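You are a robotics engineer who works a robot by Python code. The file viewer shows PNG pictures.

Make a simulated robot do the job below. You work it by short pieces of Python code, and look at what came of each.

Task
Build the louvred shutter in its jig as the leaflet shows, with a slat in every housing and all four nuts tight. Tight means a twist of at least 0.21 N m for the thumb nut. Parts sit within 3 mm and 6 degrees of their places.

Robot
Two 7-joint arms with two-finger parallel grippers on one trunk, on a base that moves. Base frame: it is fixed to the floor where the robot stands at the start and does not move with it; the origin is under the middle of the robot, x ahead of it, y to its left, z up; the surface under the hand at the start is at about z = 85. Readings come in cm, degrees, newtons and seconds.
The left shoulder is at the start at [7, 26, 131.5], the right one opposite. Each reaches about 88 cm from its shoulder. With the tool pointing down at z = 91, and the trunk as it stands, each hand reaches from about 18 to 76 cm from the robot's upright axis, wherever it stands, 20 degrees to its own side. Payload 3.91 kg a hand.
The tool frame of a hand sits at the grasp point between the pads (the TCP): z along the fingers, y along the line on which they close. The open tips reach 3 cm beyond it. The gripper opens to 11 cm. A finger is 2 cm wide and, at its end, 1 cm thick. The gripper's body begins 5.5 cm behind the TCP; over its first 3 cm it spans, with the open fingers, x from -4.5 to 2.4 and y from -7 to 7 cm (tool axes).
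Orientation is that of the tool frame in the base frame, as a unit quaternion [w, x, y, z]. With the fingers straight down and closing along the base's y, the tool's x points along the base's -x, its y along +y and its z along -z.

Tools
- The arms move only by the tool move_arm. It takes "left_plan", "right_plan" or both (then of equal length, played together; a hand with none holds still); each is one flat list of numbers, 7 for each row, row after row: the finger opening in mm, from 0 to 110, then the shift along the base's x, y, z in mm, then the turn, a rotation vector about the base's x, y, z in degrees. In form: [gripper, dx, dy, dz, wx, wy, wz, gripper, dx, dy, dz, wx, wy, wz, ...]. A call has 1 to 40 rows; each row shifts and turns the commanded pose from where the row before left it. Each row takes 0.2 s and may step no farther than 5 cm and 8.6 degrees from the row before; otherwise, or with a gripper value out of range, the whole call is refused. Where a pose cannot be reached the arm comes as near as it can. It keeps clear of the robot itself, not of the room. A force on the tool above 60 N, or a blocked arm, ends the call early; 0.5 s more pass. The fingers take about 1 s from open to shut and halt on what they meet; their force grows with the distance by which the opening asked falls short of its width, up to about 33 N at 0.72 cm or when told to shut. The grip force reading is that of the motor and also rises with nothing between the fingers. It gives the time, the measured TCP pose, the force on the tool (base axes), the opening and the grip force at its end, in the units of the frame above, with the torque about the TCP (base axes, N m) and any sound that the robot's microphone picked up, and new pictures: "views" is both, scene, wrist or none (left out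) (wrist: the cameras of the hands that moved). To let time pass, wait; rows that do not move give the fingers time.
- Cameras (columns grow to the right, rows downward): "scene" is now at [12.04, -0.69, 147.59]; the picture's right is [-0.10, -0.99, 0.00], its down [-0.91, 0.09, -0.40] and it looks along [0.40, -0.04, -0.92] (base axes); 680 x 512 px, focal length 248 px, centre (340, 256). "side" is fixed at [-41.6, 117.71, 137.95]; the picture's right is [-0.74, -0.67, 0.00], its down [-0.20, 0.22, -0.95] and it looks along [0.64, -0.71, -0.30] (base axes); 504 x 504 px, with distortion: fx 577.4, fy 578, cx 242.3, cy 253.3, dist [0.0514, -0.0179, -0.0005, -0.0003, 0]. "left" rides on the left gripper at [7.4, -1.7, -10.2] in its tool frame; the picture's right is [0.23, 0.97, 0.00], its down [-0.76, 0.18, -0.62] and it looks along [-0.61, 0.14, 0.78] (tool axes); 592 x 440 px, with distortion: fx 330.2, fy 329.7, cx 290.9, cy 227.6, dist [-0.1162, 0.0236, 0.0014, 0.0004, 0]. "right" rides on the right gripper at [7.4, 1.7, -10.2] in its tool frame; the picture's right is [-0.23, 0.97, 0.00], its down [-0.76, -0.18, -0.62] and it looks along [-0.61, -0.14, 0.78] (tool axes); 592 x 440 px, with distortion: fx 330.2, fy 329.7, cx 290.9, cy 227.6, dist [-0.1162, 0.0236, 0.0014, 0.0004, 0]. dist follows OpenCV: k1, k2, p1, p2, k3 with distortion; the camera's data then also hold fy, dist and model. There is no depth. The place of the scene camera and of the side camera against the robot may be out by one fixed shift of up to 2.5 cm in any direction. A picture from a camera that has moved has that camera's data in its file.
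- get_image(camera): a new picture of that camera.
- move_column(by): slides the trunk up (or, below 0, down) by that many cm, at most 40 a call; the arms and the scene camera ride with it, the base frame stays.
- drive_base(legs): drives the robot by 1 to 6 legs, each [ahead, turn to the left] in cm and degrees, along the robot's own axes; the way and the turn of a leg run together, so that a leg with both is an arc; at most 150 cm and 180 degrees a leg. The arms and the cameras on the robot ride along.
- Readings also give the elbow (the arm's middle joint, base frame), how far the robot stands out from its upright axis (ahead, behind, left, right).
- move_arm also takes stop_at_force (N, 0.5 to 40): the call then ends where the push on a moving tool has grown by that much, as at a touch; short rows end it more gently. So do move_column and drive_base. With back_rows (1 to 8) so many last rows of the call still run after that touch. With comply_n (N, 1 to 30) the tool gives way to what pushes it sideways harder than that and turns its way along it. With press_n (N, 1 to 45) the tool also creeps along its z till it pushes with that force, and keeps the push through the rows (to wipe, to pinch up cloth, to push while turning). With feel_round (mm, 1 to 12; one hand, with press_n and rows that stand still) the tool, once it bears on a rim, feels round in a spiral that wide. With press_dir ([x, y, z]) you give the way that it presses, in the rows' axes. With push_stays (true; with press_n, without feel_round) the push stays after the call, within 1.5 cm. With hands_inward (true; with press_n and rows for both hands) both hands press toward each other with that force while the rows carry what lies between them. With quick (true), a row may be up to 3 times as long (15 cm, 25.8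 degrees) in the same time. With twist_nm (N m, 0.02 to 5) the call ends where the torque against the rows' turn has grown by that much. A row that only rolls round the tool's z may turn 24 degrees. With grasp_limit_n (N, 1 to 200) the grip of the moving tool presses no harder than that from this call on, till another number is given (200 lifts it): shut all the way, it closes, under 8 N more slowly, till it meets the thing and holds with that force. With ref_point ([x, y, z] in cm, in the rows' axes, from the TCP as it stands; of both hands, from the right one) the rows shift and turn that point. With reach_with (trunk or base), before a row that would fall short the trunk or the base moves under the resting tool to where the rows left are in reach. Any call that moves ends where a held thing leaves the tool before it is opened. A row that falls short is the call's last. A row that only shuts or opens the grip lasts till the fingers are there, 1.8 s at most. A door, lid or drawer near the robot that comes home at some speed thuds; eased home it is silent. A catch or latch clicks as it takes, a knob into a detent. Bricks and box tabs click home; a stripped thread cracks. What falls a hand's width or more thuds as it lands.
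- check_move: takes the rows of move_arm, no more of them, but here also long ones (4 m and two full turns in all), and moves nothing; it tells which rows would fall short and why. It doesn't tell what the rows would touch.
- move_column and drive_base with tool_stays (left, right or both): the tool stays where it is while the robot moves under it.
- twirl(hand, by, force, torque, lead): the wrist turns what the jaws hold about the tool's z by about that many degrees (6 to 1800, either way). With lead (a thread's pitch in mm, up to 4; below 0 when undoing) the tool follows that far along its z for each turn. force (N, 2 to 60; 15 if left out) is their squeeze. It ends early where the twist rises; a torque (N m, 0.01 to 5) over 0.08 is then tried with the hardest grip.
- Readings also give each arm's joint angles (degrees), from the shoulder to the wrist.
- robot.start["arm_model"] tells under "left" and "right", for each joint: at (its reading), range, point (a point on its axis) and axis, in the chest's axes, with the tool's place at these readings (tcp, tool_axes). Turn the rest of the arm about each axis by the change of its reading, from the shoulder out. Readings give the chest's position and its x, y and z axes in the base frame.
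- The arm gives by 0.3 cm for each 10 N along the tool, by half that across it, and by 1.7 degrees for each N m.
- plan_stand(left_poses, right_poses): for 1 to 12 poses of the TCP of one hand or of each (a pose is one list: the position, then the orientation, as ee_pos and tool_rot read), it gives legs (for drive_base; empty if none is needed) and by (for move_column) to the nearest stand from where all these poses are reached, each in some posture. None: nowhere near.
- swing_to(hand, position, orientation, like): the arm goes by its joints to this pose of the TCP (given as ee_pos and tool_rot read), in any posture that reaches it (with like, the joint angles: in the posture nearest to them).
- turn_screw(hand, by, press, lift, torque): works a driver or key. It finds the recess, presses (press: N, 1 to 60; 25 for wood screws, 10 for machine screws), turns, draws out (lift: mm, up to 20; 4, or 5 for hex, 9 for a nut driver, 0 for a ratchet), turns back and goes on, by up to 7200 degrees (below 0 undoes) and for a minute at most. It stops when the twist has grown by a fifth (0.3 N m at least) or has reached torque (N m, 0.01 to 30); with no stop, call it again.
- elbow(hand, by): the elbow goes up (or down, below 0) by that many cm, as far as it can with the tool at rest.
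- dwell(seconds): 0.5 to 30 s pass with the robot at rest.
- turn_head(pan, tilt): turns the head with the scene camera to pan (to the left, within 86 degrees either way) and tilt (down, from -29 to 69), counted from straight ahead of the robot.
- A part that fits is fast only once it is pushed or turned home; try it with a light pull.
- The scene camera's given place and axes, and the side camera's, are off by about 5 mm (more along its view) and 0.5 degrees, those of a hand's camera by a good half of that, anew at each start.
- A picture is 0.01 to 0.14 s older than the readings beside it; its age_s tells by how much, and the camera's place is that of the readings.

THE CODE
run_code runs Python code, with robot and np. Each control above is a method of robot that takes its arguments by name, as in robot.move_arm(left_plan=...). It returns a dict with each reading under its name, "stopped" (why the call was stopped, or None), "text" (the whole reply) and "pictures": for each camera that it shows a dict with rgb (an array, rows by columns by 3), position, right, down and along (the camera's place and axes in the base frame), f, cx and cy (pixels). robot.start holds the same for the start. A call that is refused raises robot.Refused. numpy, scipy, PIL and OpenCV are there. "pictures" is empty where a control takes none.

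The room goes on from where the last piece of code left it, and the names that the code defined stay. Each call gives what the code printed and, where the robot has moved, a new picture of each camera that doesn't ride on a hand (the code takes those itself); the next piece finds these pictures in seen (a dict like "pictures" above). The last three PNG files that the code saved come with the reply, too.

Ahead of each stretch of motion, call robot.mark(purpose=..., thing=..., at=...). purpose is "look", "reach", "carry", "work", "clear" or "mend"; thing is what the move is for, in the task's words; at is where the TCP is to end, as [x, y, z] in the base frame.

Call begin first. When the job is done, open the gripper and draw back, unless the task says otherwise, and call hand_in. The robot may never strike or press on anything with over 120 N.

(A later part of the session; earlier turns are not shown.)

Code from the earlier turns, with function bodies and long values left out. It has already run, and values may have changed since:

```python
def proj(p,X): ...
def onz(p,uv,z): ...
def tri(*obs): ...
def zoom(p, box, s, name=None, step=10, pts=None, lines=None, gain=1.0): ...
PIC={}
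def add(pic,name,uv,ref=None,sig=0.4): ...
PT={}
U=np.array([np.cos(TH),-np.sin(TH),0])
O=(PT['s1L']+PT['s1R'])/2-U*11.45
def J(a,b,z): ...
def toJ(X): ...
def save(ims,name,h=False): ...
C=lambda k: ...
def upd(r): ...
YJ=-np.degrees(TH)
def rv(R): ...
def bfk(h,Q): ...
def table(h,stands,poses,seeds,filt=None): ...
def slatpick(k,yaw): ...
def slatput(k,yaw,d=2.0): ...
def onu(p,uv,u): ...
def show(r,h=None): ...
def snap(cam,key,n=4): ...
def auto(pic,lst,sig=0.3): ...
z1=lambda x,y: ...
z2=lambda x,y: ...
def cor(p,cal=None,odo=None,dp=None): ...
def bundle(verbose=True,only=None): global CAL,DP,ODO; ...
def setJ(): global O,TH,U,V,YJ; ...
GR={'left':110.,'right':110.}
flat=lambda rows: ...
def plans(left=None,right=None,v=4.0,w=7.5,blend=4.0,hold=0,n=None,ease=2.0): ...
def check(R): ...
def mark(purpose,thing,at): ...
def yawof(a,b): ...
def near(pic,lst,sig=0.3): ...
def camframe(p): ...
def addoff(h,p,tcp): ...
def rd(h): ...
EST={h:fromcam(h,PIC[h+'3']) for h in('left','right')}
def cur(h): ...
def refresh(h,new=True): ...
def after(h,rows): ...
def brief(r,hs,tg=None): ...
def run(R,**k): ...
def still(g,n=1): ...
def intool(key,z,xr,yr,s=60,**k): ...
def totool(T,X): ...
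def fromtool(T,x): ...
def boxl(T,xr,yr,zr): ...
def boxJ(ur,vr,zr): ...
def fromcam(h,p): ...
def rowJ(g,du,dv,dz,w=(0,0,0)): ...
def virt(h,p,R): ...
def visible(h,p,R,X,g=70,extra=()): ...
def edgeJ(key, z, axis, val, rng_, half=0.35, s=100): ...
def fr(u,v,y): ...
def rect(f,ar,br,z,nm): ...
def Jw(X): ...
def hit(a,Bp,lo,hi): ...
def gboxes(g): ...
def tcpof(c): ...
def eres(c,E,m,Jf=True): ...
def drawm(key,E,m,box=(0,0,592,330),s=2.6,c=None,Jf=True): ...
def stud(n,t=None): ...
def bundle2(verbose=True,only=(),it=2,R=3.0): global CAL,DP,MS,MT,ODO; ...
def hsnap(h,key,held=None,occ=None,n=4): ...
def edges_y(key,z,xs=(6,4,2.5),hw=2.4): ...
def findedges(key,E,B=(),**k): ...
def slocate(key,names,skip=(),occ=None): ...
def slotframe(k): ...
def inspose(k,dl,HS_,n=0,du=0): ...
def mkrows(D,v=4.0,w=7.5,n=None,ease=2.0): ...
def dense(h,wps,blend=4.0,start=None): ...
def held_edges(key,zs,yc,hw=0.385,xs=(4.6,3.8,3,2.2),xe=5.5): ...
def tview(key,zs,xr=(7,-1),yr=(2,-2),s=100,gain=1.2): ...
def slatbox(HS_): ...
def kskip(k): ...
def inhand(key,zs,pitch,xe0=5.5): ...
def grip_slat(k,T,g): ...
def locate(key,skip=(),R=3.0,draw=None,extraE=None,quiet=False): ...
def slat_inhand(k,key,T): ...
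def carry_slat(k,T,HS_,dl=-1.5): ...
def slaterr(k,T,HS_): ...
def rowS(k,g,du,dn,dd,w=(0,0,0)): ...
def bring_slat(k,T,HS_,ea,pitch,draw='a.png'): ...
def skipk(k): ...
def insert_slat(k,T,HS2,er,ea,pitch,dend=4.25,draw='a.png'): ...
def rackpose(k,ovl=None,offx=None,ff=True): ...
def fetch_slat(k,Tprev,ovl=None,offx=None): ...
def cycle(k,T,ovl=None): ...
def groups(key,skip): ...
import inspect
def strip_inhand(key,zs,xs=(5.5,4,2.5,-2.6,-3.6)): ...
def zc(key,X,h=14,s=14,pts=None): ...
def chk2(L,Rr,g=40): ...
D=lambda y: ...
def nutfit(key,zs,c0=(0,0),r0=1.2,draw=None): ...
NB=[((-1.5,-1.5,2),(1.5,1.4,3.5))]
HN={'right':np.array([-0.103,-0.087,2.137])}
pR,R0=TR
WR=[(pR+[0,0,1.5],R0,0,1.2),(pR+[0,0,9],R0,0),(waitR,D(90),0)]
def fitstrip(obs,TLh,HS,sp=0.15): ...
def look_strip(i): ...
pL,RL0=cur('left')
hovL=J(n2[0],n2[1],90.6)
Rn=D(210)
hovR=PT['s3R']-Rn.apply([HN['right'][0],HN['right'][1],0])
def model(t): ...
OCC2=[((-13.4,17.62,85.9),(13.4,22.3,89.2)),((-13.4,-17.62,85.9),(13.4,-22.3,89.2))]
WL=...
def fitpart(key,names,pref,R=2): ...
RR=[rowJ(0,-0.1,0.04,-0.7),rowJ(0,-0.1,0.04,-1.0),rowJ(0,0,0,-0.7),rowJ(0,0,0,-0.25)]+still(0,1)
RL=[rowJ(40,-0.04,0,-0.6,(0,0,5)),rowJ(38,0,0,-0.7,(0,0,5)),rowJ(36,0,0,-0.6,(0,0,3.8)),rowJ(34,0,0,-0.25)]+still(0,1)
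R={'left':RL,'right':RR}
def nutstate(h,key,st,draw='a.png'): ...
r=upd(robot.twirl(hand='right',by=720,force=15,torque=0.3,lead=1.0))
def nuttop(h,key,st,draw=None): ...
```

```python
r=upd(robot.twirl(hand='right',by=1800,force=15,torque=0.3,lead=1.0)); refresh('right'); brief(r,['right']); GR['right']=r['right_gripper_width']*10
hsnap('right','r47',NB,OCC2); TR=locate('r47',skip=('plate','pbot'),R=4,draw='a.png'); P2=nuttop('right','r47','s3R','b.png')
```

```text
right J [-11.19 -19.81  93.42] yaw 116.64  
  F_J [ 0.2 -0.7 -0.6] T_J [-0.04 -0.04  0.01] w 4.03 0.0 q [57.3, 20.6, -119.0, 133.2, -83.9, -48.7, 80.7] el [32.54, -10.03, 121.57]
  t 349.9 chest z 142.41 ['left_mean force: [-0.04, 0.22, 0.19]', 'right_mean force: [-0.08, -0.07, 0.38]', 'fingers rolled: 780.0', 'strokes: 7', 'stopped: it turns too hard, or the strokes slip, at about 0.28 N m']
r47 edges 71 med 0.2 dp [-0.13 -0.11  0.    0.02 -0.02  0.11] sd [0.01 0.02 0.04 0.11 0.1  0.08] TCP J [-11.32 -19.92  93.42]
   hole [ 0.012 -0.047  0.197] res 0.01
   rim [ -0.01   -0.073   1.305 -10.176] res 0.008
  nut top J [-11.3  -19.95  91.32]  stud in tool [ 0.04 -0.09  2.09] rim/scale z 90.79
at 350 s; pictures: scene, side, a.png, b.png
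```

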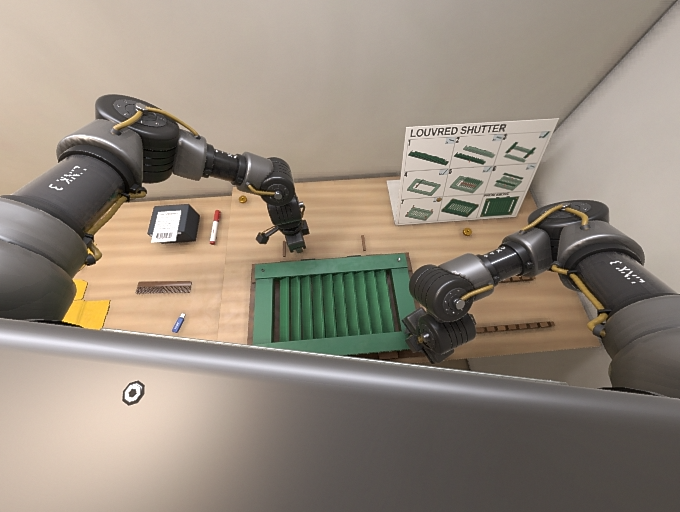

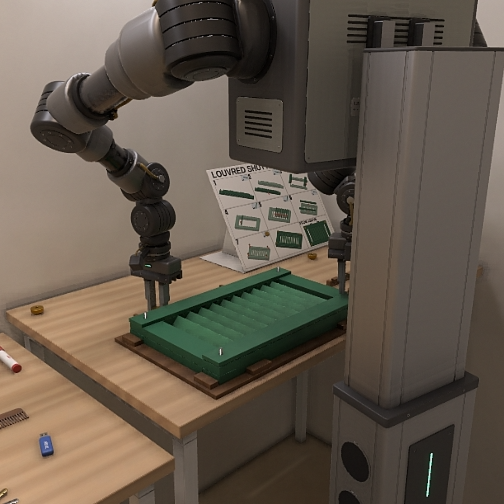

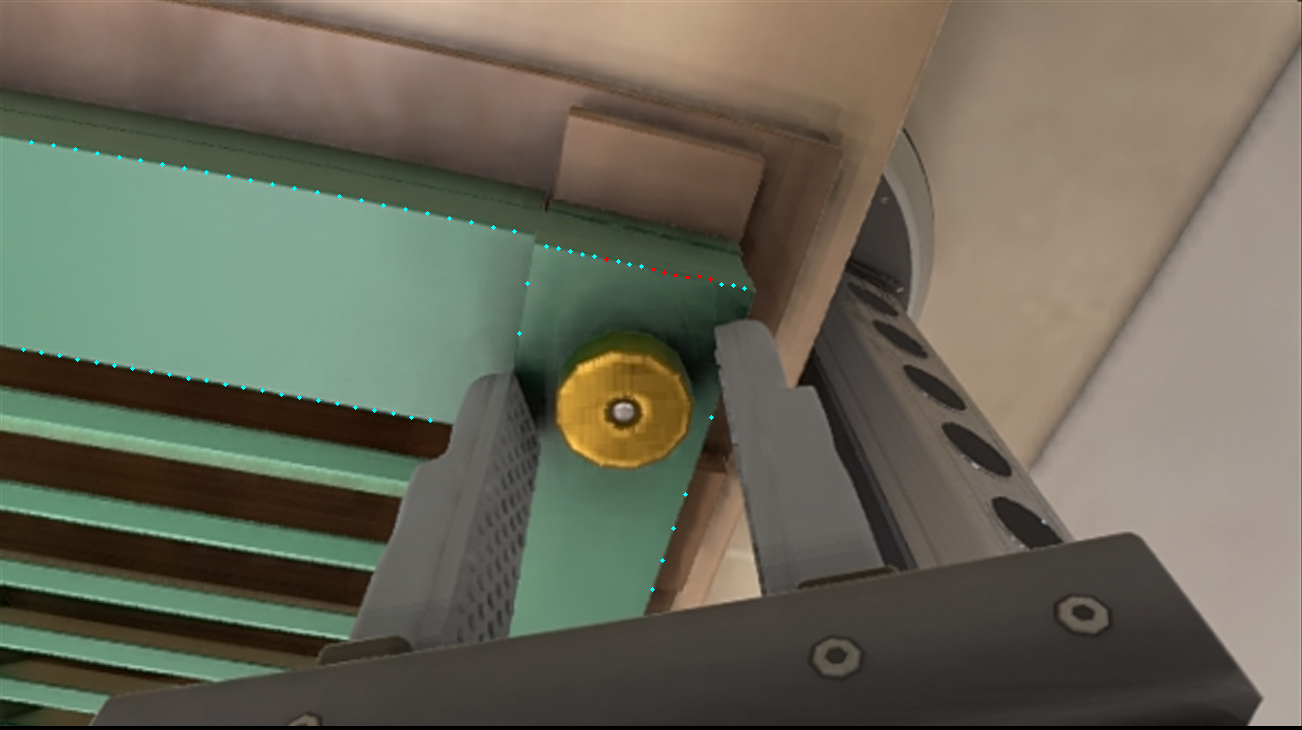

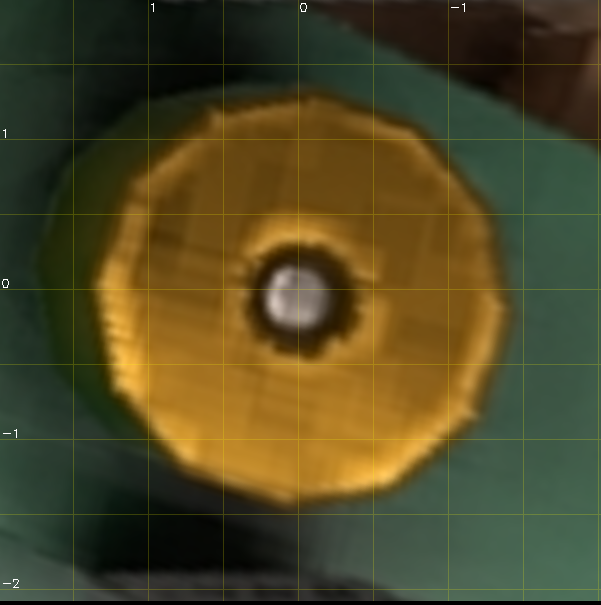

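```python
def nutangle(h,key):
    T=tcpof(C(key)); nf=nutfit(key,T[0][2]-91.32,(0,-0.06),1.33); M=T[1].as_matrix(); yaw=np.degrees(np.arctan2(-M[1,0],-M[0,0]))-YJ
    a=(yaw-nf['rim'][3])%30; print('  nut angle',round(a,1),'hand yaw',round(yaw,1)); return a
nutangle('right','r47')
mark('work','tighten thumb nut 1',cur('right')[0])
r=run({'right':still(0,1)+[[0,0,0,0,0,0,-1.0]]*14},twist_nm=0.3)
print(r['text'].split('stops so far')[-1])
hsnap('right','r48',NB,OCC2); TR=locate('r48',skip=('plate','pbot'),R=4,draw='a.png'); nutangle('right','r48')
```

```text
hole [ 0.031 -0.042  0.196] res 0.009
   rim [  0.008  -0.068   1.302 -10.222] res 0.008
  nut angle 7.0 hand yaw 116.7
right J [-11.3  -19.91  93.44] yaw 115.85 err [-0.11 -0.11  0.02] [-0.05  0.03 13.21] rd [ 0.29 -0.19  0.05] 
  F_J [-0.5 -0.2  1. ] T_J [-0.01 -0.04 -0.05] w 2.5 33.2 q [58.3, 20.1, -120.6, 133.1, -82.2, -48.7, 81.3] el [33.38, -10.22, 121.9]
  t 351.5 chest z 142.43 ['stopped in row 4 (right hand): the torque grew by the amount asked; the commanded pose is now the measured one']
: 1
stopped in row 4 (right hand): the torque grew by the amount asked; the commanded pose is now the measured one
r48 edges 71 med 0.26 dp [-0.03 -0.02  0.01 -0.   -0.    0.07] sd [0.01 0.02 0.04 0.11 0.1  0.08] TCP J [-11.32 -19.94  93.45]
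   hole [ 0.01  -0.076  0.199] res 0.007
   rim [-0.017 -0.1    1.305 -9.855] res 0.016
  nut angle 5.8 hand yaw 115.9
at 351 s; pictures: scene, side, a.png
```

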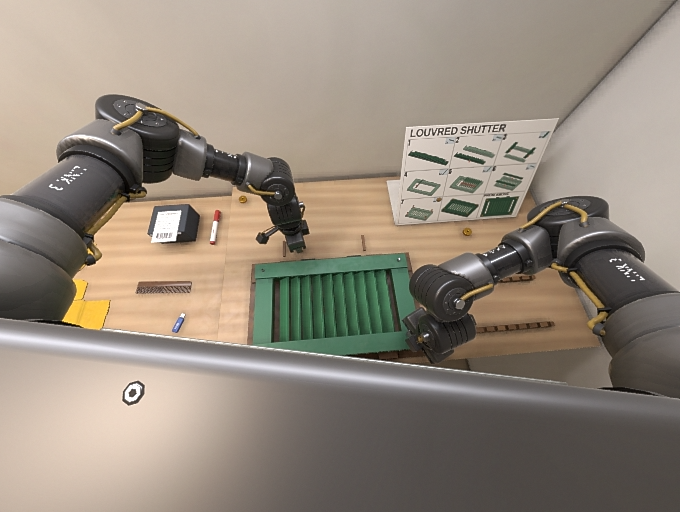

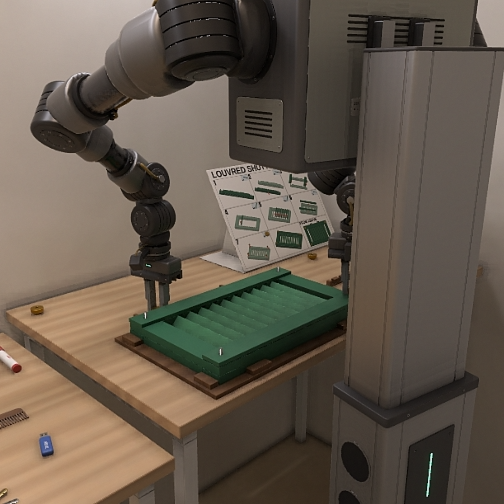

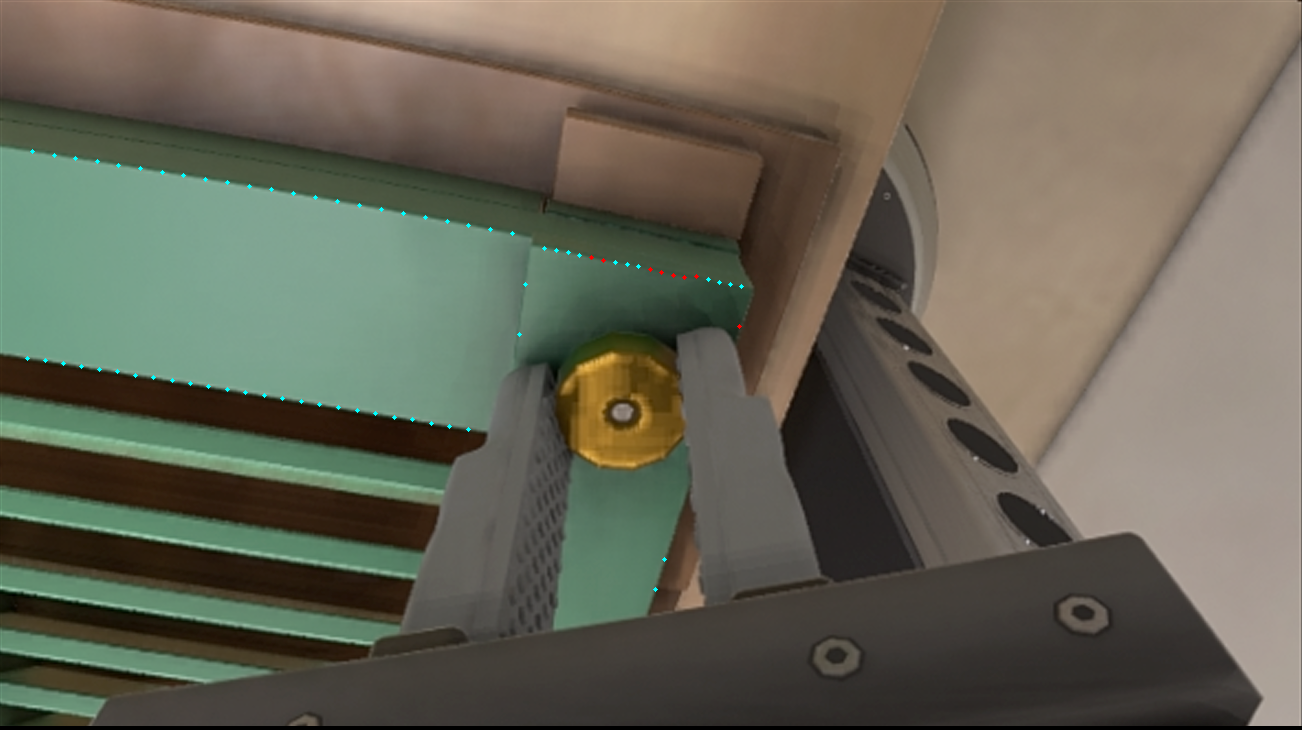

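```python
snap('scene','scene48',8); snap('side','side48',4)
save([zoom(PIC['scene48'],(380,105,580,240),5,None,10)],'a.png'); save([zoom(PIC['side0'],(195,145,350,280),6,None,10)],'b.png')
```

```text
at 351 s; pictures: a.png, b.png
```

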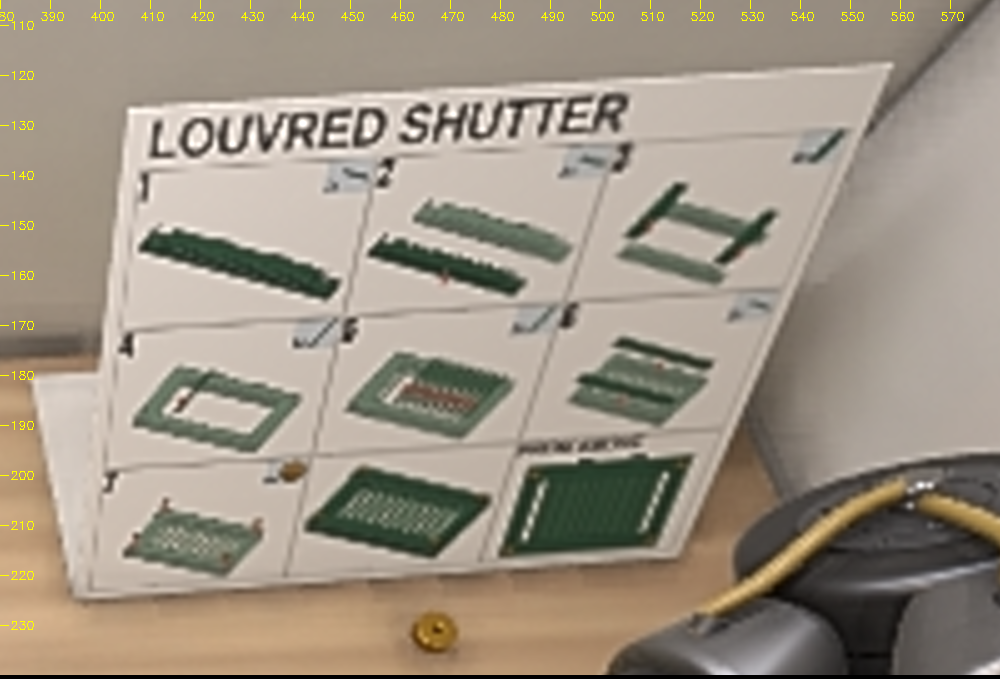

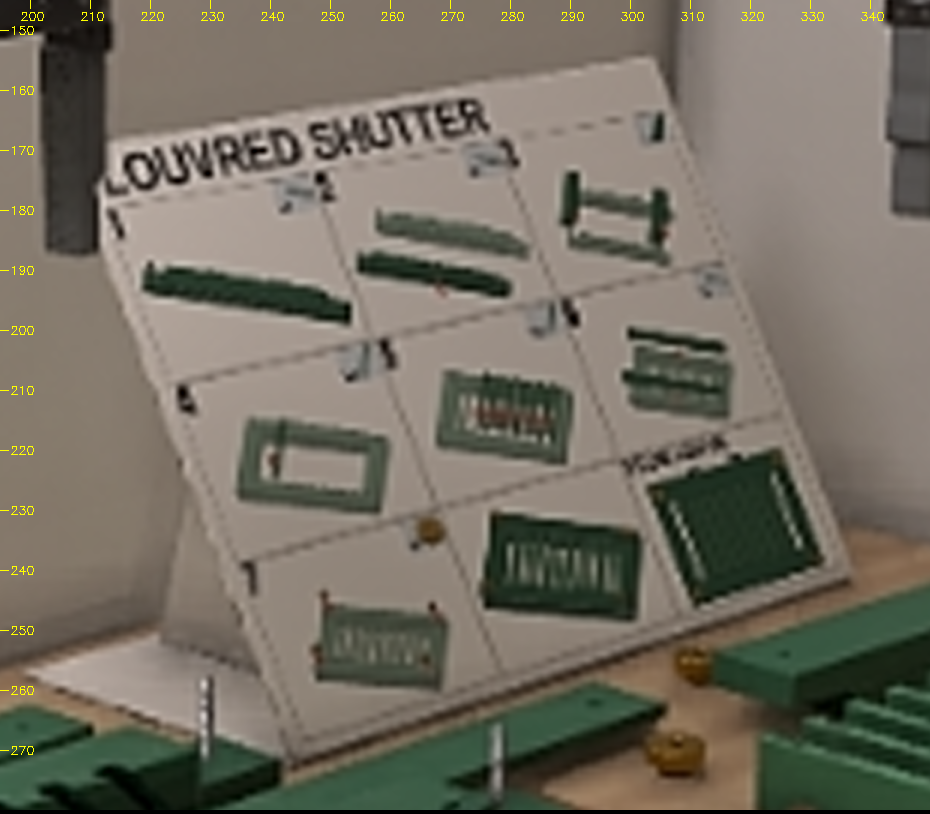

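```python
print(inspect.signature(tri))
for a,b in(((558.3,117.6),(304,154.3)),((395.3,224.2),(244,272)),((515.5,216),(336.5,241.5)),((405.5,126.3),(207.5,169))):
    X=tri([(C('scene48'),a),(C('side0'),b)]); X=X[0] if isinstance(X,tuple) else X; print(toJ(X).round(1))
refresh('left',False); pL,RL0=cur('left'); pR,R0=TR; EST['right']=TR; GR['right']=40; GR['left']=0
n4=toJ(PT['N4']); hovR=J(n4[0]-0.05,n4[1]+0.1,90.6)
WR=[(pR+[0,0,1.2],R0,40,1.2),(pR+[0,0,3.6],R0,40),(J(0,-29,98),D(105),40),(hovR+[0,0,6.5]-2*U,D(92),40),(hovR+[0,0,2.5],D(90),38,2.2),(hovR,D(90),36,1.6)]
RR=still(40,3)+plans(right=WR,v=4,blend=[.3,2,6,3,1])['right']
PT['s1L']=J(11.24,20.04,91.33); Rn=D(-90); hovL=PT['s1L']-Rn.apply([HN['left'][0],HN['left'][1],0]); hovL[2]=98.2
WL=[(pL+[0,0,1.5],RL0,0,1.2),(pL+[0,0,9],RL0,0),(hovL,Rn,0)]
RL=plans(left=WL,v=3,blend=[.3,5])['left']; RL=still(0,len(RR)-len(RL))+RL
R={'left':RL,'right':RR}; c_=check(R)
```

```text
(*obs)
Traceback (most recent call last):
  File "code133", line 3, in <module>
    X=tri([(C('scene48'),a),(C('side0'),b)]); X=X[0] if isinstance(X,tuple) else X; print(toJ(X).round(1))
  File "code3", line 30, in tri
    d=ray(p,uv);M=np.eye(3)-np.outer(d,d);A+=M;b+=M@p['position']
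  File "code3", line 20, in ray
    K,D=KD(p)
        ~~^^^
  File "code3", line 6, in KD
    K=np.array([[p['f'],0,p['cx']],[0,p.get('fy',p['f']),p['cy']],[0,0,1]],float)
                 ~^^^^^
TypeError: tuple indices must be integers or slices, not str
at 351 s; pictures: none, as the robot has not moved
```

```python
for a,b in(((558.3,117.6),(304,154.3)),((395.3,224.2),(244,272)),((515.5,216),(336.5,241.5)),((405.5,126.3),(207.5,169))):
    X=tri((C('scene48'),a),(C('side0'),b)); X=X[0] if isinstance(X,tuple) else X; print(toJ(X).round(1))
refresh('left',False); pL,RL0=cur('left'); pR,R0=TR; EST['right']=TR; GR['right']=40; GR['left']=0
n4=toJ(PT['N4']); hovR=J(n4[0]-0.05,n4[1]+0.1,90.6)
WR=[(pR+[0,0,1.2],R0,40,1.2),(pR+[0,0,3.6],R0,40),(J(0,-29,98),D(105),40),(hovR+[0,0,6.5]-2*U,D(92),40),(hovR+[0,0,2.5],D(90),38,2.2),(hovR,D(90),36,1.6)]
RR=still(40,3)+plans(right=WR,v=4,blend=[.3,2,6,3,1])['right']
PT['s1L']=J(11.24,20.04,91.33); Rn=D(-90); hovL=PT['s1L']-Rn.apply([HN['left'][0],HN['left'][1],0]); hovL[2]=98.2
WL=[(pL+[0,0,1.5],RL0,0,1.2),(pL+[0,0,9],RL0,0),(hovL,Rn,0)]
RL=plans(left=WL,v=3,blend=[.3,5])['left']; RL=still(0,len(RR)-len(RL))+RL
R={'left':RL,'right':RR}; c_=check(R)
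```

```text
[ 40.7 -64.5 111.5]
[ 26.1 -22.8  85.3]
[ 26.2 -64.8  85. ]
[ 40.1 -22.4 111.9]
21 rows: every row is in reach
at 351 s; pictures: scene, side
```

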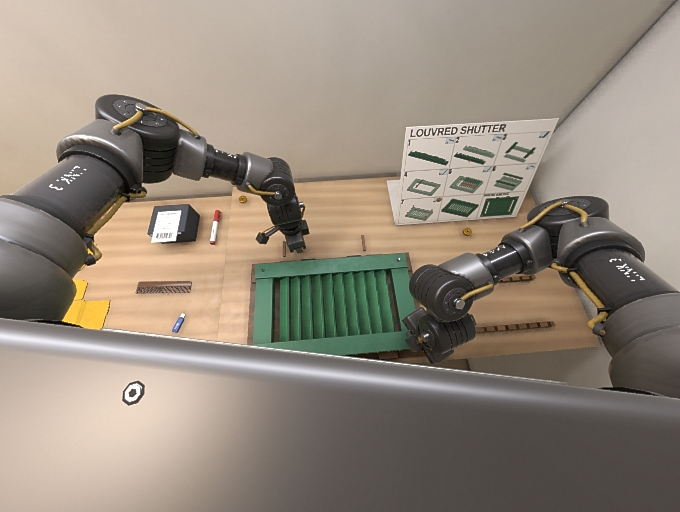

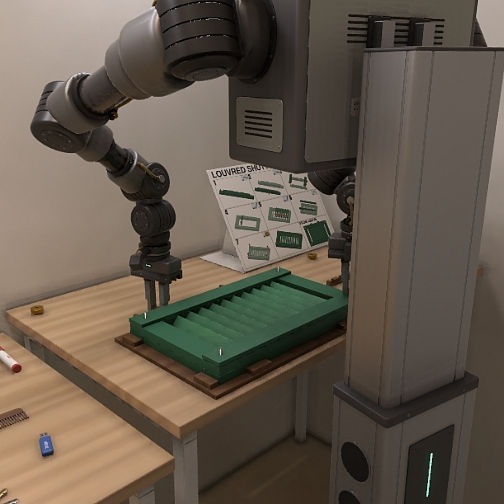

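```python
assert 'every row' in c_['text']
mark('carry','thumb nut 2 to the far-left stud (left hand); right hand lets go and reaches for thumb nut 3',hovL-[0,0,4.3])
r=run(R); assert r['stopped'] is None
hsnap('right','r49',None,OCC2); hsnap('left','left49',NB,OCC2)
save([zoom(C('r49'),(0,0,592,330),2,None,20,pts=[PT['N4']]),zoom(C('left49'),(0,0,592,330),2,None,20,pts=[PT['s1L']])],'a.png')
uv=proj(C('left49'),PT['s1L']); print(uv); u_,v_=uv.round().astype(int)
save([zoom(C('left49'),(u_-20,v_-25,u_+20,v_+15),20,None,5,pts=[PT['s1L']],gain=1.3)],'b.png')
```

```text
left J [11.24 19.77 98.27] yaw -89.98 err [-0.03 -0.19  0.07] [-0.17  0.11  0.02] rd [0.14 0.08 0.05] 
  F_J [-0.7  0.3 -0.3] T_J [-0.02 -0.    0.01] w 2.51 32.7 q [81.2, 33.4, -123.3, 124.3, -60.6, -26.9, 96.9] el [55.85, 68.12, 135.7]
right J [ 21.09 -45.62  90.38] yaw 90.15 err [-0.05  0.15 -0.22] [-0.07 -0.14  0.15] rd [ 0.31 -0.06  0.06] 
  F_J [ 0.5 -0.2 -0.5] T_J [ 0.02 -0.02  0.01] w 3.62 0.0 q [71.2, 32.3, -112.1, 56.3, -54.3, 3.3, 17.3] el [32.96, -17.7, 130.35]
  t 356.4 chest z 142.44 []
[295.36395352 145.14440151]
at 356 s; pictures: scene, side, a.png, b.png
```

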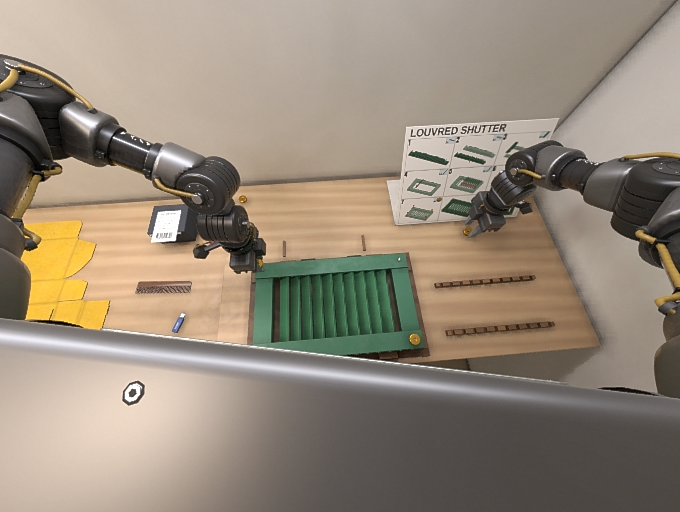

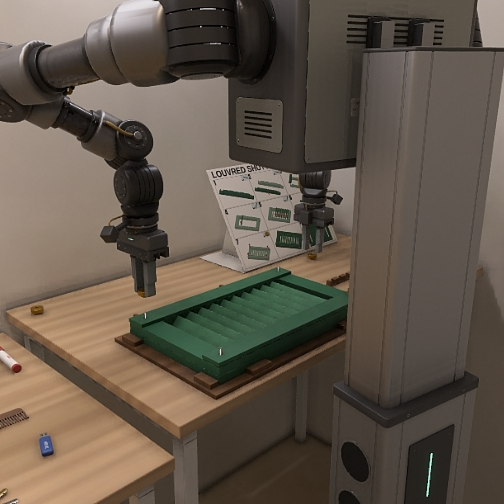

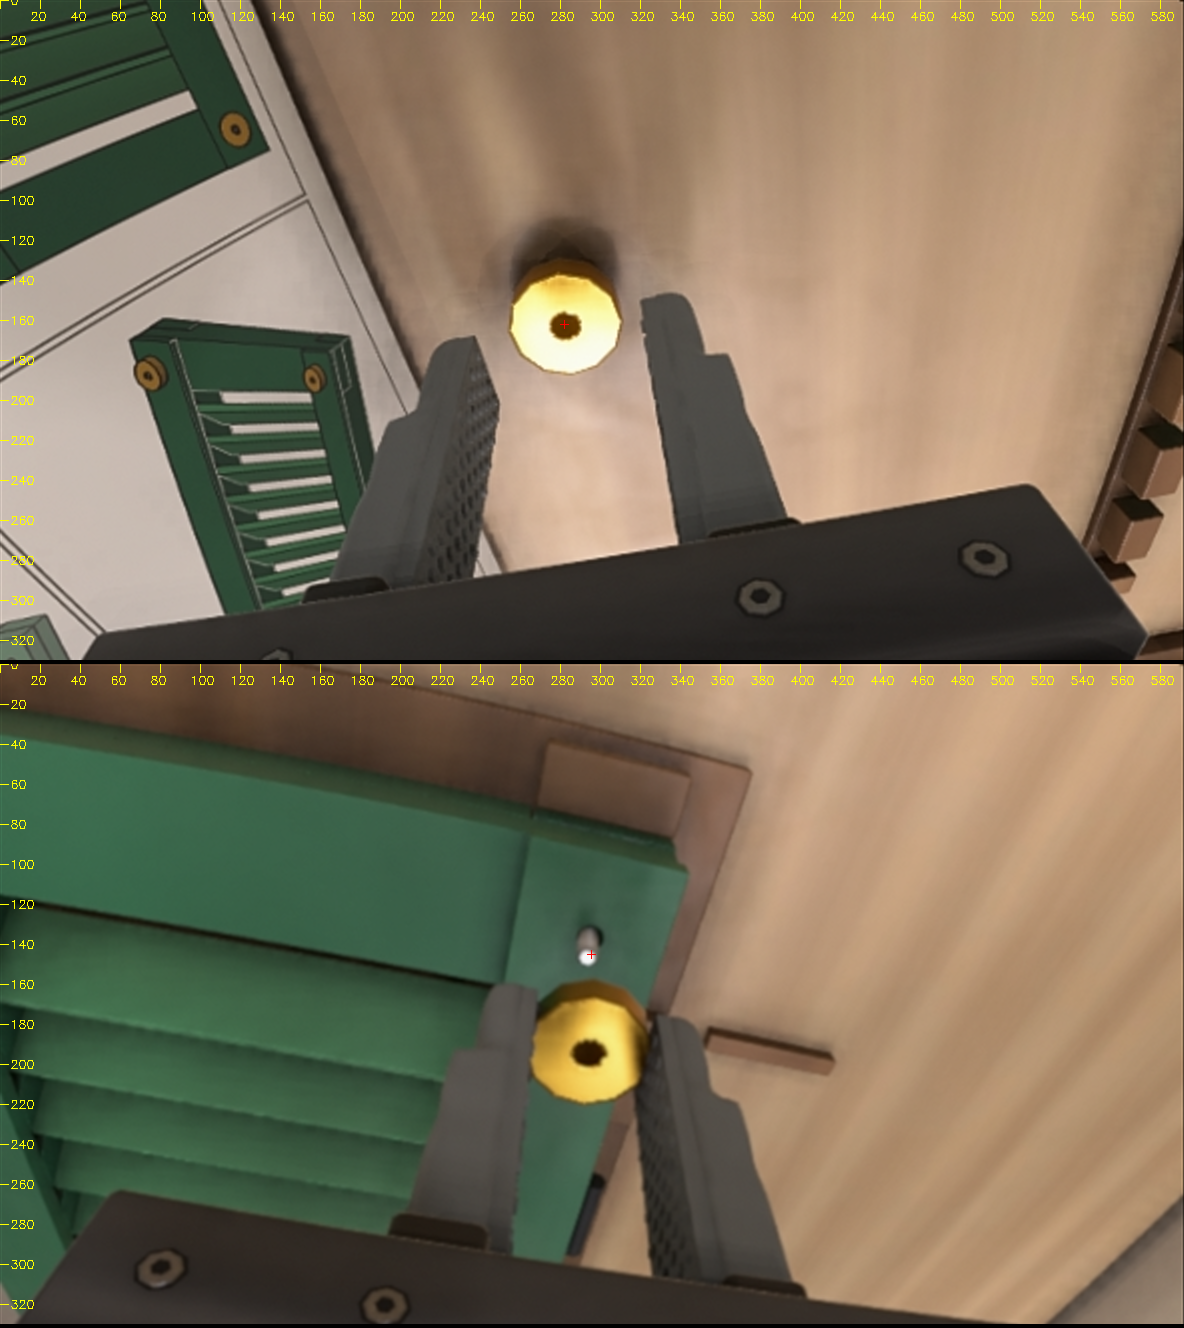

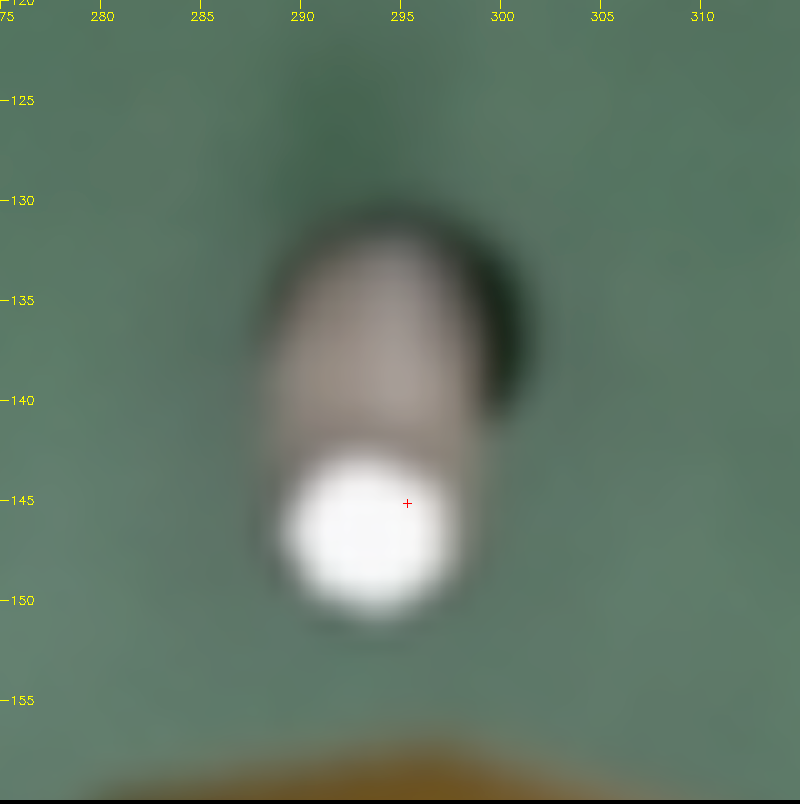

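```python
ZN=86.42
add('left49','s1L',(293.4,146.6),None,0.25)
TL=locate('left49',skip=(),R=2.5,draw='a.png'); print(proj(C('left49'),PT['s1L']))
fitpart('left49',['Su','Sv','Sy'],'S'); fitpart('left49',['Lv','Ly'],'L')
zl=2.165-(ZN-86.3); nf=nutfit('left49',zl,(0.14,-0.03),1.3); HN['left']=np.array([*(nf['hole'][:2]+nf['rim'][:2])/2,zl])
X=onz(C('left49'),(293.4,146.6),91.33); nb=fromtool(TL,HN['left']+[0,0,1.38]); eL=toJ(X)-toJ(nb); print('nut bottom',toJ(nb).round(2),'stud',toJ(X).round(2),eL.round(2),'tilt',np.degrees(toJ(TL[1].apply([0,0,1])+O)[:2]).round(2))
TR=tcpof(C('r49')); zsn=TR[0][2]-ZN; c0=totool(TR,onz(C('r49'),(282.5,162.5),ZN)); print(c0); nfR=nutfit('r49',zsn,c0[:2],1.29)
```

```text
left49 edges 117 med 0.28 dp [-0.01  0.04 -0.09 -0.11 -0.2   0.11] sd [0.05 0.02 0.05 0.11 0.18 0.06] TCP J [11.22 19.81 98.18]
[295.06055543 146.33610846]
{'Su': np.float64(11.24), 'Sv': np.float64(0.015), 'Sy': np.float64(-0.073)} 0.22
{'Lv': np.float64(19.948), 'Ly': np.float64(0.09)} 0.41
   hole [ 0.173 -0.051  0.349] res 0.01
   rim [ 0.173 -0.042  1.286  7.13 ] res 0.015
nut bottom [11.18 19.96 94.75] stud [11.15 20.   91.33] [-0.03  0.04 -3.42] tilt [ 0.11 -0.27]
[ 0.27384214 -0.05010025  3.96082149]
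   hole [ 0.249 -0.05   0.367] res 0.011
   rim [ 0.257 -0.055  1.271 -7.589] res 0.005
at 356 s; pictures: a.png
```

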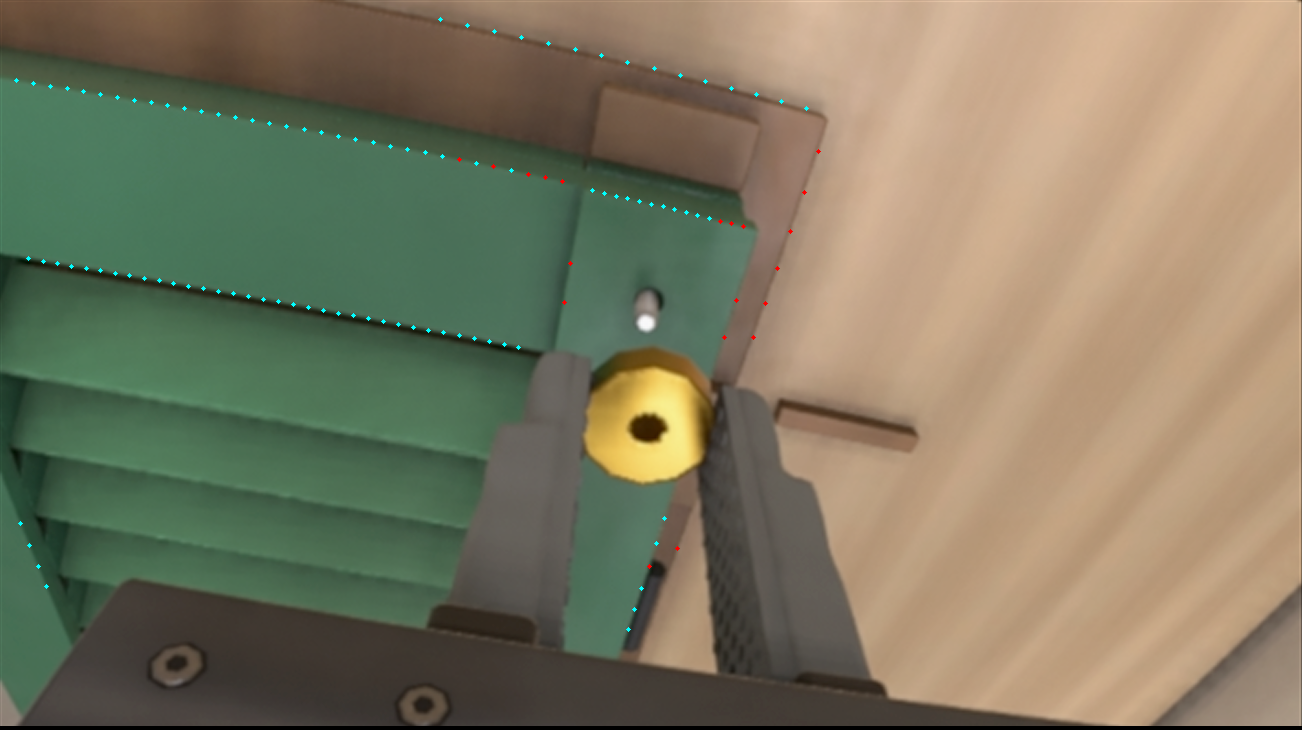

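```python
PT['s1L']=X
RL=[rowJ(0,-0.02,0.03,-0.8),rowJ(0,0,0,-1.15),rowJ(0,0,0,-0.8),rowJ(0,0,0,-0.3)]+still(0,1)
RR=[rowJ(36,-0.04,-0.08,-0.55,(0,0,3.8)),rowJ(36,0,-0.07,-0.7,(0,0,3.8)),rowJ(35,0,0,-0.55),rowJ(34,0,0,-0.22)]+still(0,1)
R={'left':RL,'right':RR}; c_=check(R); assert 'every row' in c_['text']
mark('carry','thumb nut 2 onto the far-left stud (left hand); right hand grips thumb nut 3',J(11.2,19.85,93.8))
r=run(R)
def nutstate(h,key,st,draw='a.png',skip=('plate','pbot')):
    hsnap(h,key,NB,OCC2); T=locate(key,skip=skip,R=2.5,draw=draw)
    nb=fromtool(T,HN[h]+[0,0,1.38]); e=toJ(PT[st])-toJ(nb); print('nut bottom',toJ(nb).round(2),'stud',toJ(PT[st]).round(2),'e',e.round(2),'tilt',np.degrees(toJ(T[1].apply([0,0,1])+O)[:2]).round(2)); return T,e
TL,eL=nutstate('left','left50','s1L')
hsnap('right','r50',NB,OCC2); TR=tcpof(C('r50')); zsn=TR[0][2]-ZN; print(zsn); nfR=nutfit('r50',zsn,(0.04,-0.09),1.29,draw='b.png')
```

```text
5 rows: every row is in reach
left J [11.28 20.02 95.36] yaw -89.8 err [0.07 0.22 0.13] [-0.02 -0.04  0.18] rd [-0.16  0.12  0.04] 
  F_J [ 0.1 -0.4 -0.4] T_J [-0.04  0.02 -0.01] w 2.51 33.0 q [77.0, 33.4, -123.5, 119.9, -57.9, -28.8, 92.3] el [55.29, 68.09, 133.34]
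right J [ 21.29 -45.94  88.49] yaw 97.58 err [ 0.24 -0.17  0.13] [ 0.07  0.09 -0.17] rd [0.15 0.   0.08] 
  F_J [ 0.  -0.7  0. ] T_J [ 0.01 -0.04  0.01] w 2.72 33.1 q [69.6, 29.9, -114.7, 51.2, -51.5, 6.3, 9.0] el [33.36, -16.35, 129.42]
  t 358.1 chest z 142.44 []
left50 edges 80 med 0.07 dp [-0.11 -0.09 -0.12 -0.    0.   -0.02] sd [0.02 0.02 0.05 0.11 0.1  0.07] TCP J [11.18 19.92 95.23]
nut bottom [11.13 20.08 91.81] stud [11.15 20.   91.33] e [ 0.03 -0.08 -0.48] tilt [-0.05 -0.19]
2.068160729446234
   hole [-0.084 -0.047  0.369] res 0.006
   rim [-0.078 -0.051  1.277  0.713] res 0.008
at 358 s; pictures: scene, side, a.png, b.png
```

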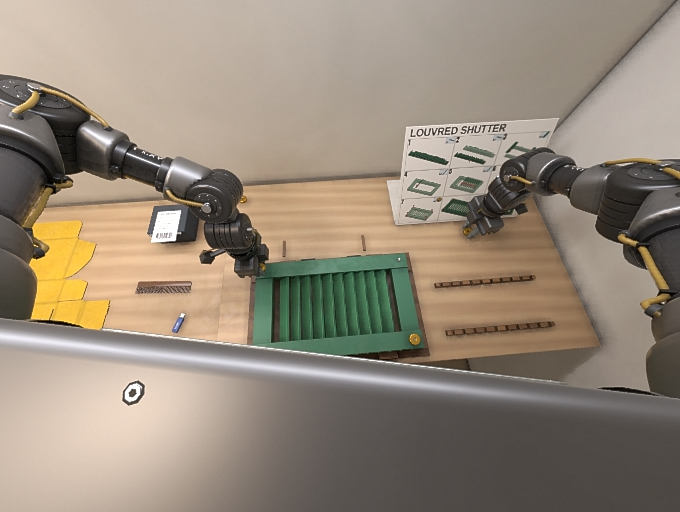

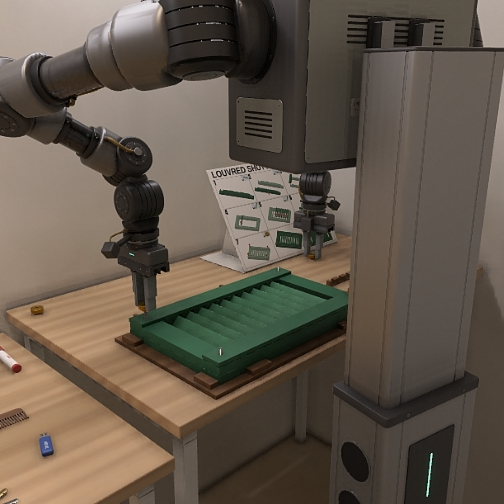

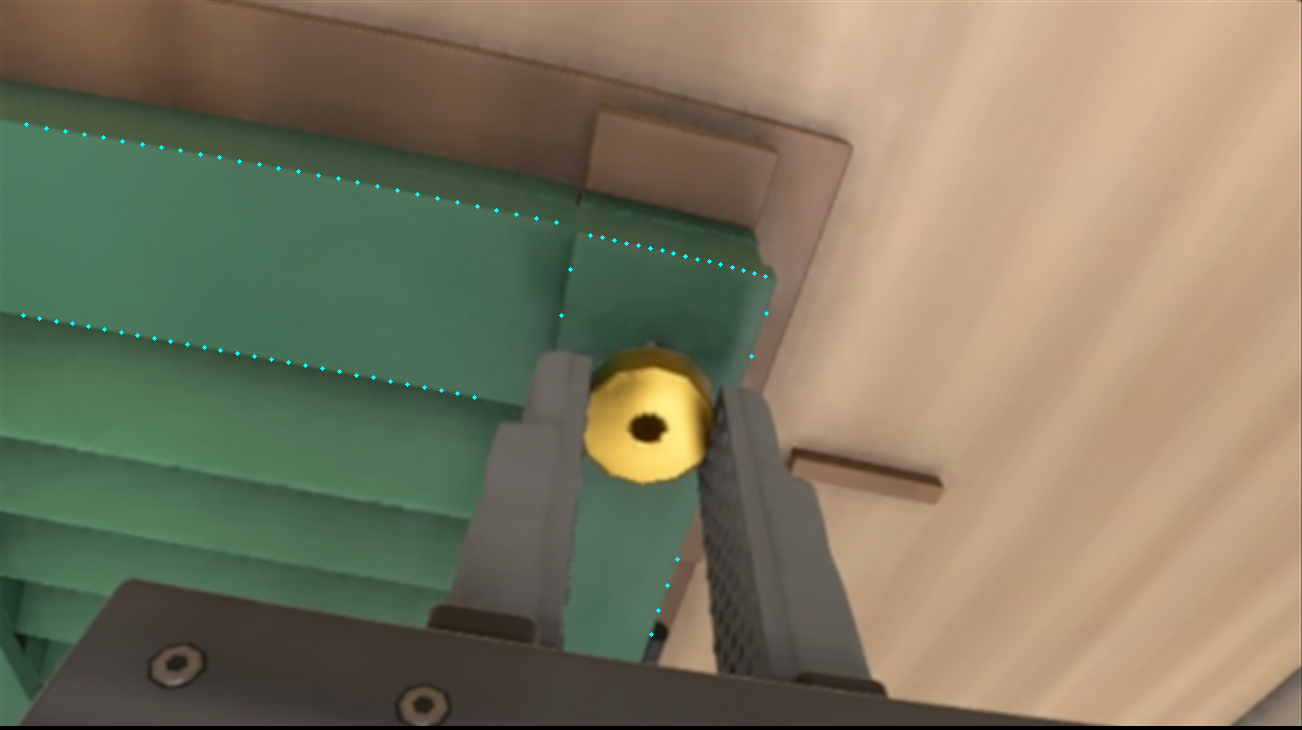

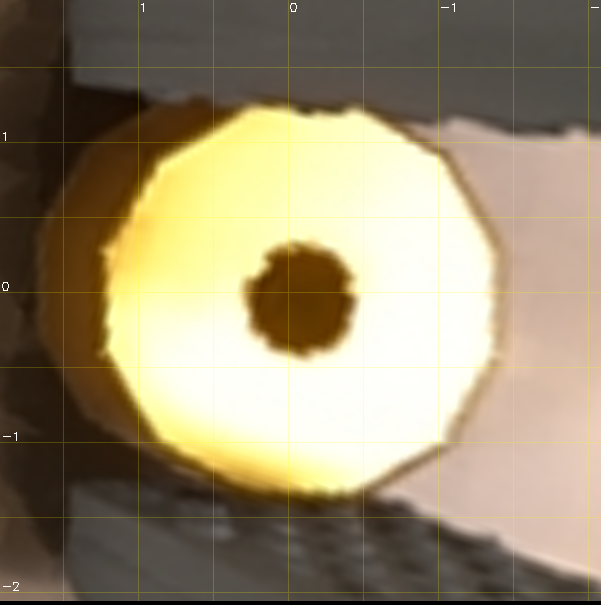

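```python
HN['right']=np.array([-0.08,-0.05,2.07])
mark('carry','thumb nut 2 onto the far-left stud',J(11.2,19.85,93.8))
r=run({'left':[rowJ(0,0.02,-0.07,-0.25),rowJ(0,0,0,-0.3),rowJ(0,0,0,-0.35),rowJ(0,0,0,-0.3)]+[rowJ(0,0,0,-0.14)]*4},stop_at_force=3)
TL,eL=nutstate('left','left51','s1L'); nf=nutfit('left51',HN['left'][2],HN['left'][:2],1.29,draw='b.png'); print(totool(TL,PT['s1L']).round(2))
```

```text
left J [11.38 19.75 94.93] yaw -89.84 err [ 0.08 -0.2   1.33] [-0.08 -0.1  -0.04] rd [-0.06  0.23 -0.03] 
  F_J [-0.2 -0.7 -1.8] T_J [ 0.   -0.02 -0.03] w 2.51 33.3 q [76.5, 33.3, -123.3, 119.1, -57.6, -28.9, 91.6] el [55.2, 67.89, 132.95]
  t 359.4 chest z 142.44 ["stopped in row 4 (left hand): the force on the tool changed by as much as was asked; the commanded pose now lies on the row's line, as far along as the tool got"]
left51 edges 78 med 0.07 dp [-0.06  0.09 -0.06  0.01  0.02  0.02] sd [0.02 0.02 0.04 0.11 0.1  0.07] TCP J [11.31 19.83 94.87]
nut bottom [11.27 19.99 91.45] stud [11.15 20.   91.33] e [-0.11  0.01 -0.12] tilt [ 0.03 -0.26]
   hole [ 0.172 -0.049  0.348] res 0.011
   rim [ 0.173 -0.043  1.29   6.962] res 0.013
[ 0.19 -0.16  3.54]
at 359 s; pictures: scene, side, a.png, b.png
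```

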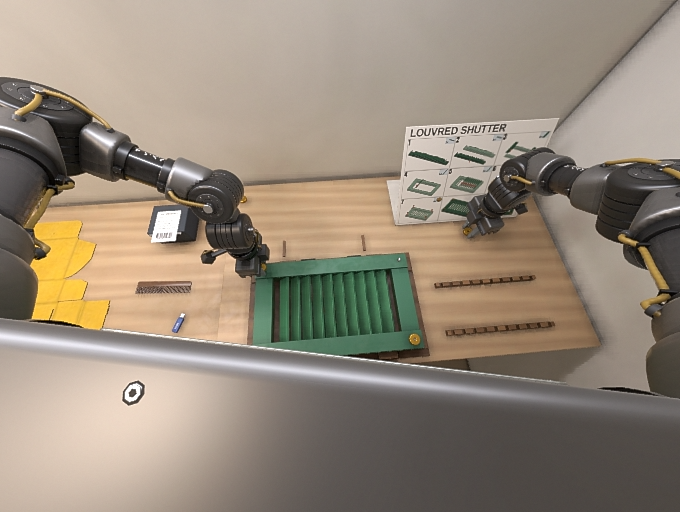

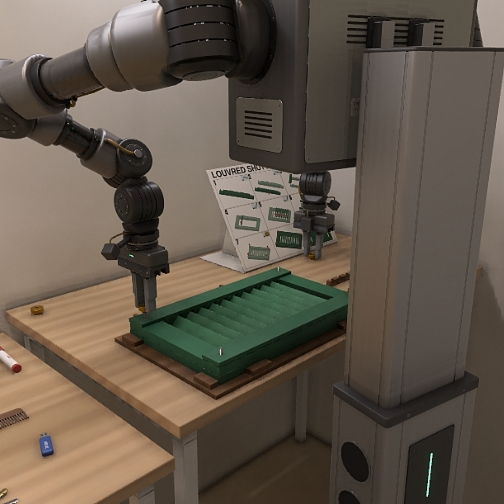

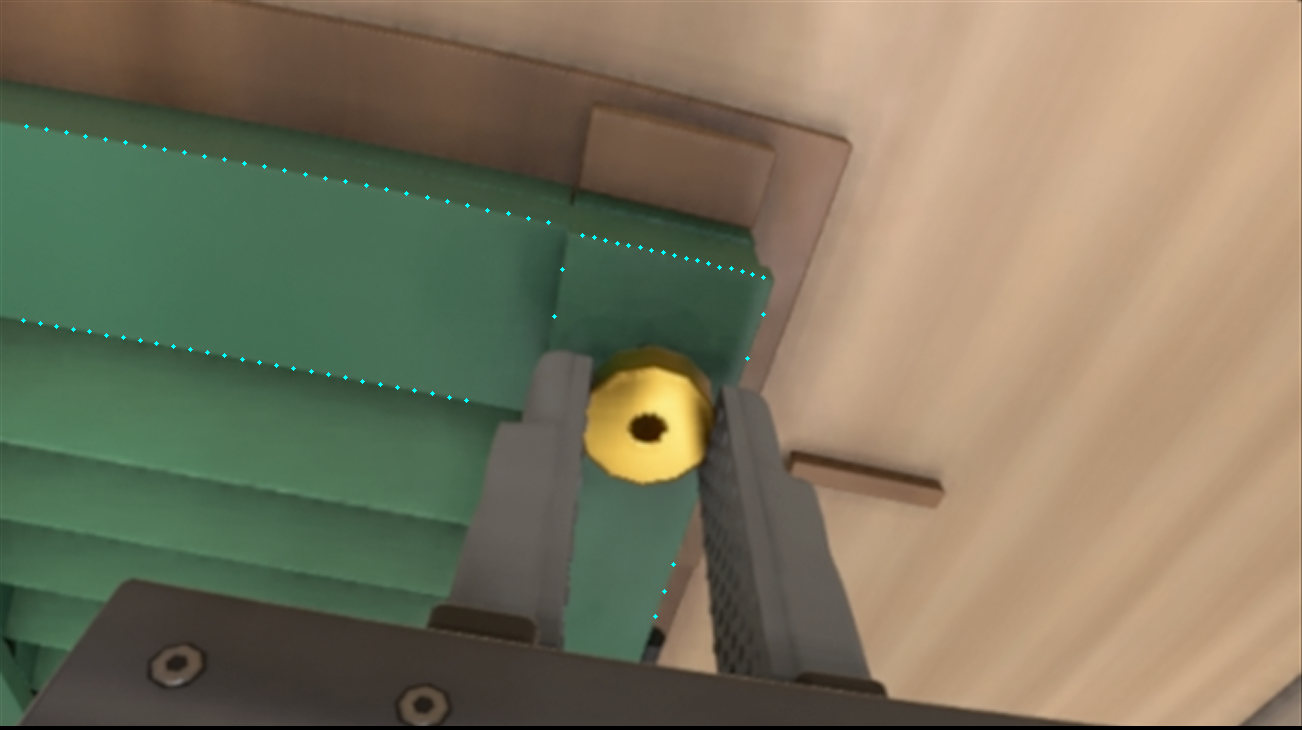

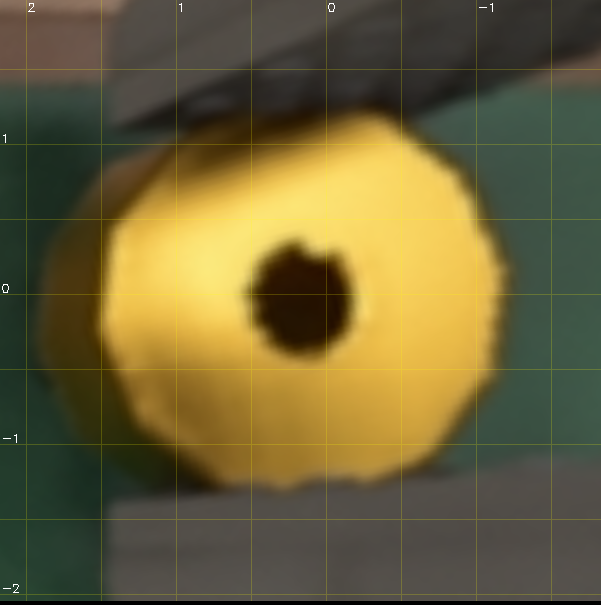

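```python
r=run({'left':[rowJ(0,-0.11,0.01,0),rowJ(0,0,0,-0.15),rowJ(0,0,0,-0.25),rowJ(0,0,0,-0.3),rowJ(0,0,0,-0.25)]+[rowJ(0,0,0,-0.14)]*4},stop_at_force=3)
TL,eL=nutstate('left','left52','s1L'); nf=nutfit('left52',HN['left'][2],HN['left'][:2],1.29,draw='b.png'); print(totool(TL,PT['s1L']).round(2))
```

```text
left J [11.26 20.03 93.97] yaw -89.96 err [-0.01  0.27  0.56] [ 0.04 -0.05 -0.12] rd [-0.07  0.01 -0.  ] 
  F_J [0.4 0.4 0.7] T_J [ 0.05  0.   -0.02] w 2.51 33.0 q [75.2, 33.3, -123.4, 117.9, -56.8, -29.5, 90.4] el [55.17, 67.92, 132.1]
  t 361.2 chest z 142.44 ["stopped in row 6 (left hand): the force on the tool changed by as much as was asked; the commanded pose now lies on the row's line, as far along as the tool got"]
left52 edges 70 med 0.13 dp [-0.04 -0.12 -0.04 -0.01  0.06  0.17] sd [0.02 0.02 0.04 0.11 0.11 0.08] TCP J [11.22 19.9  93.93]
nut bottom [11.17 20.06 90.51] stud [11.15 20.   91.33] e [-0.02 -0.06  0.82] tilt [ 0.04 -0.24]
   hole [ 0.179 -0.043  0.355] res 0.013
   rim [ 0.173 -0.043  1.291  6.897] res 0.013
[ 0.11 -0.07  2.6 ]
at 361 s; pictures: scene, side, a.png, b.png
```

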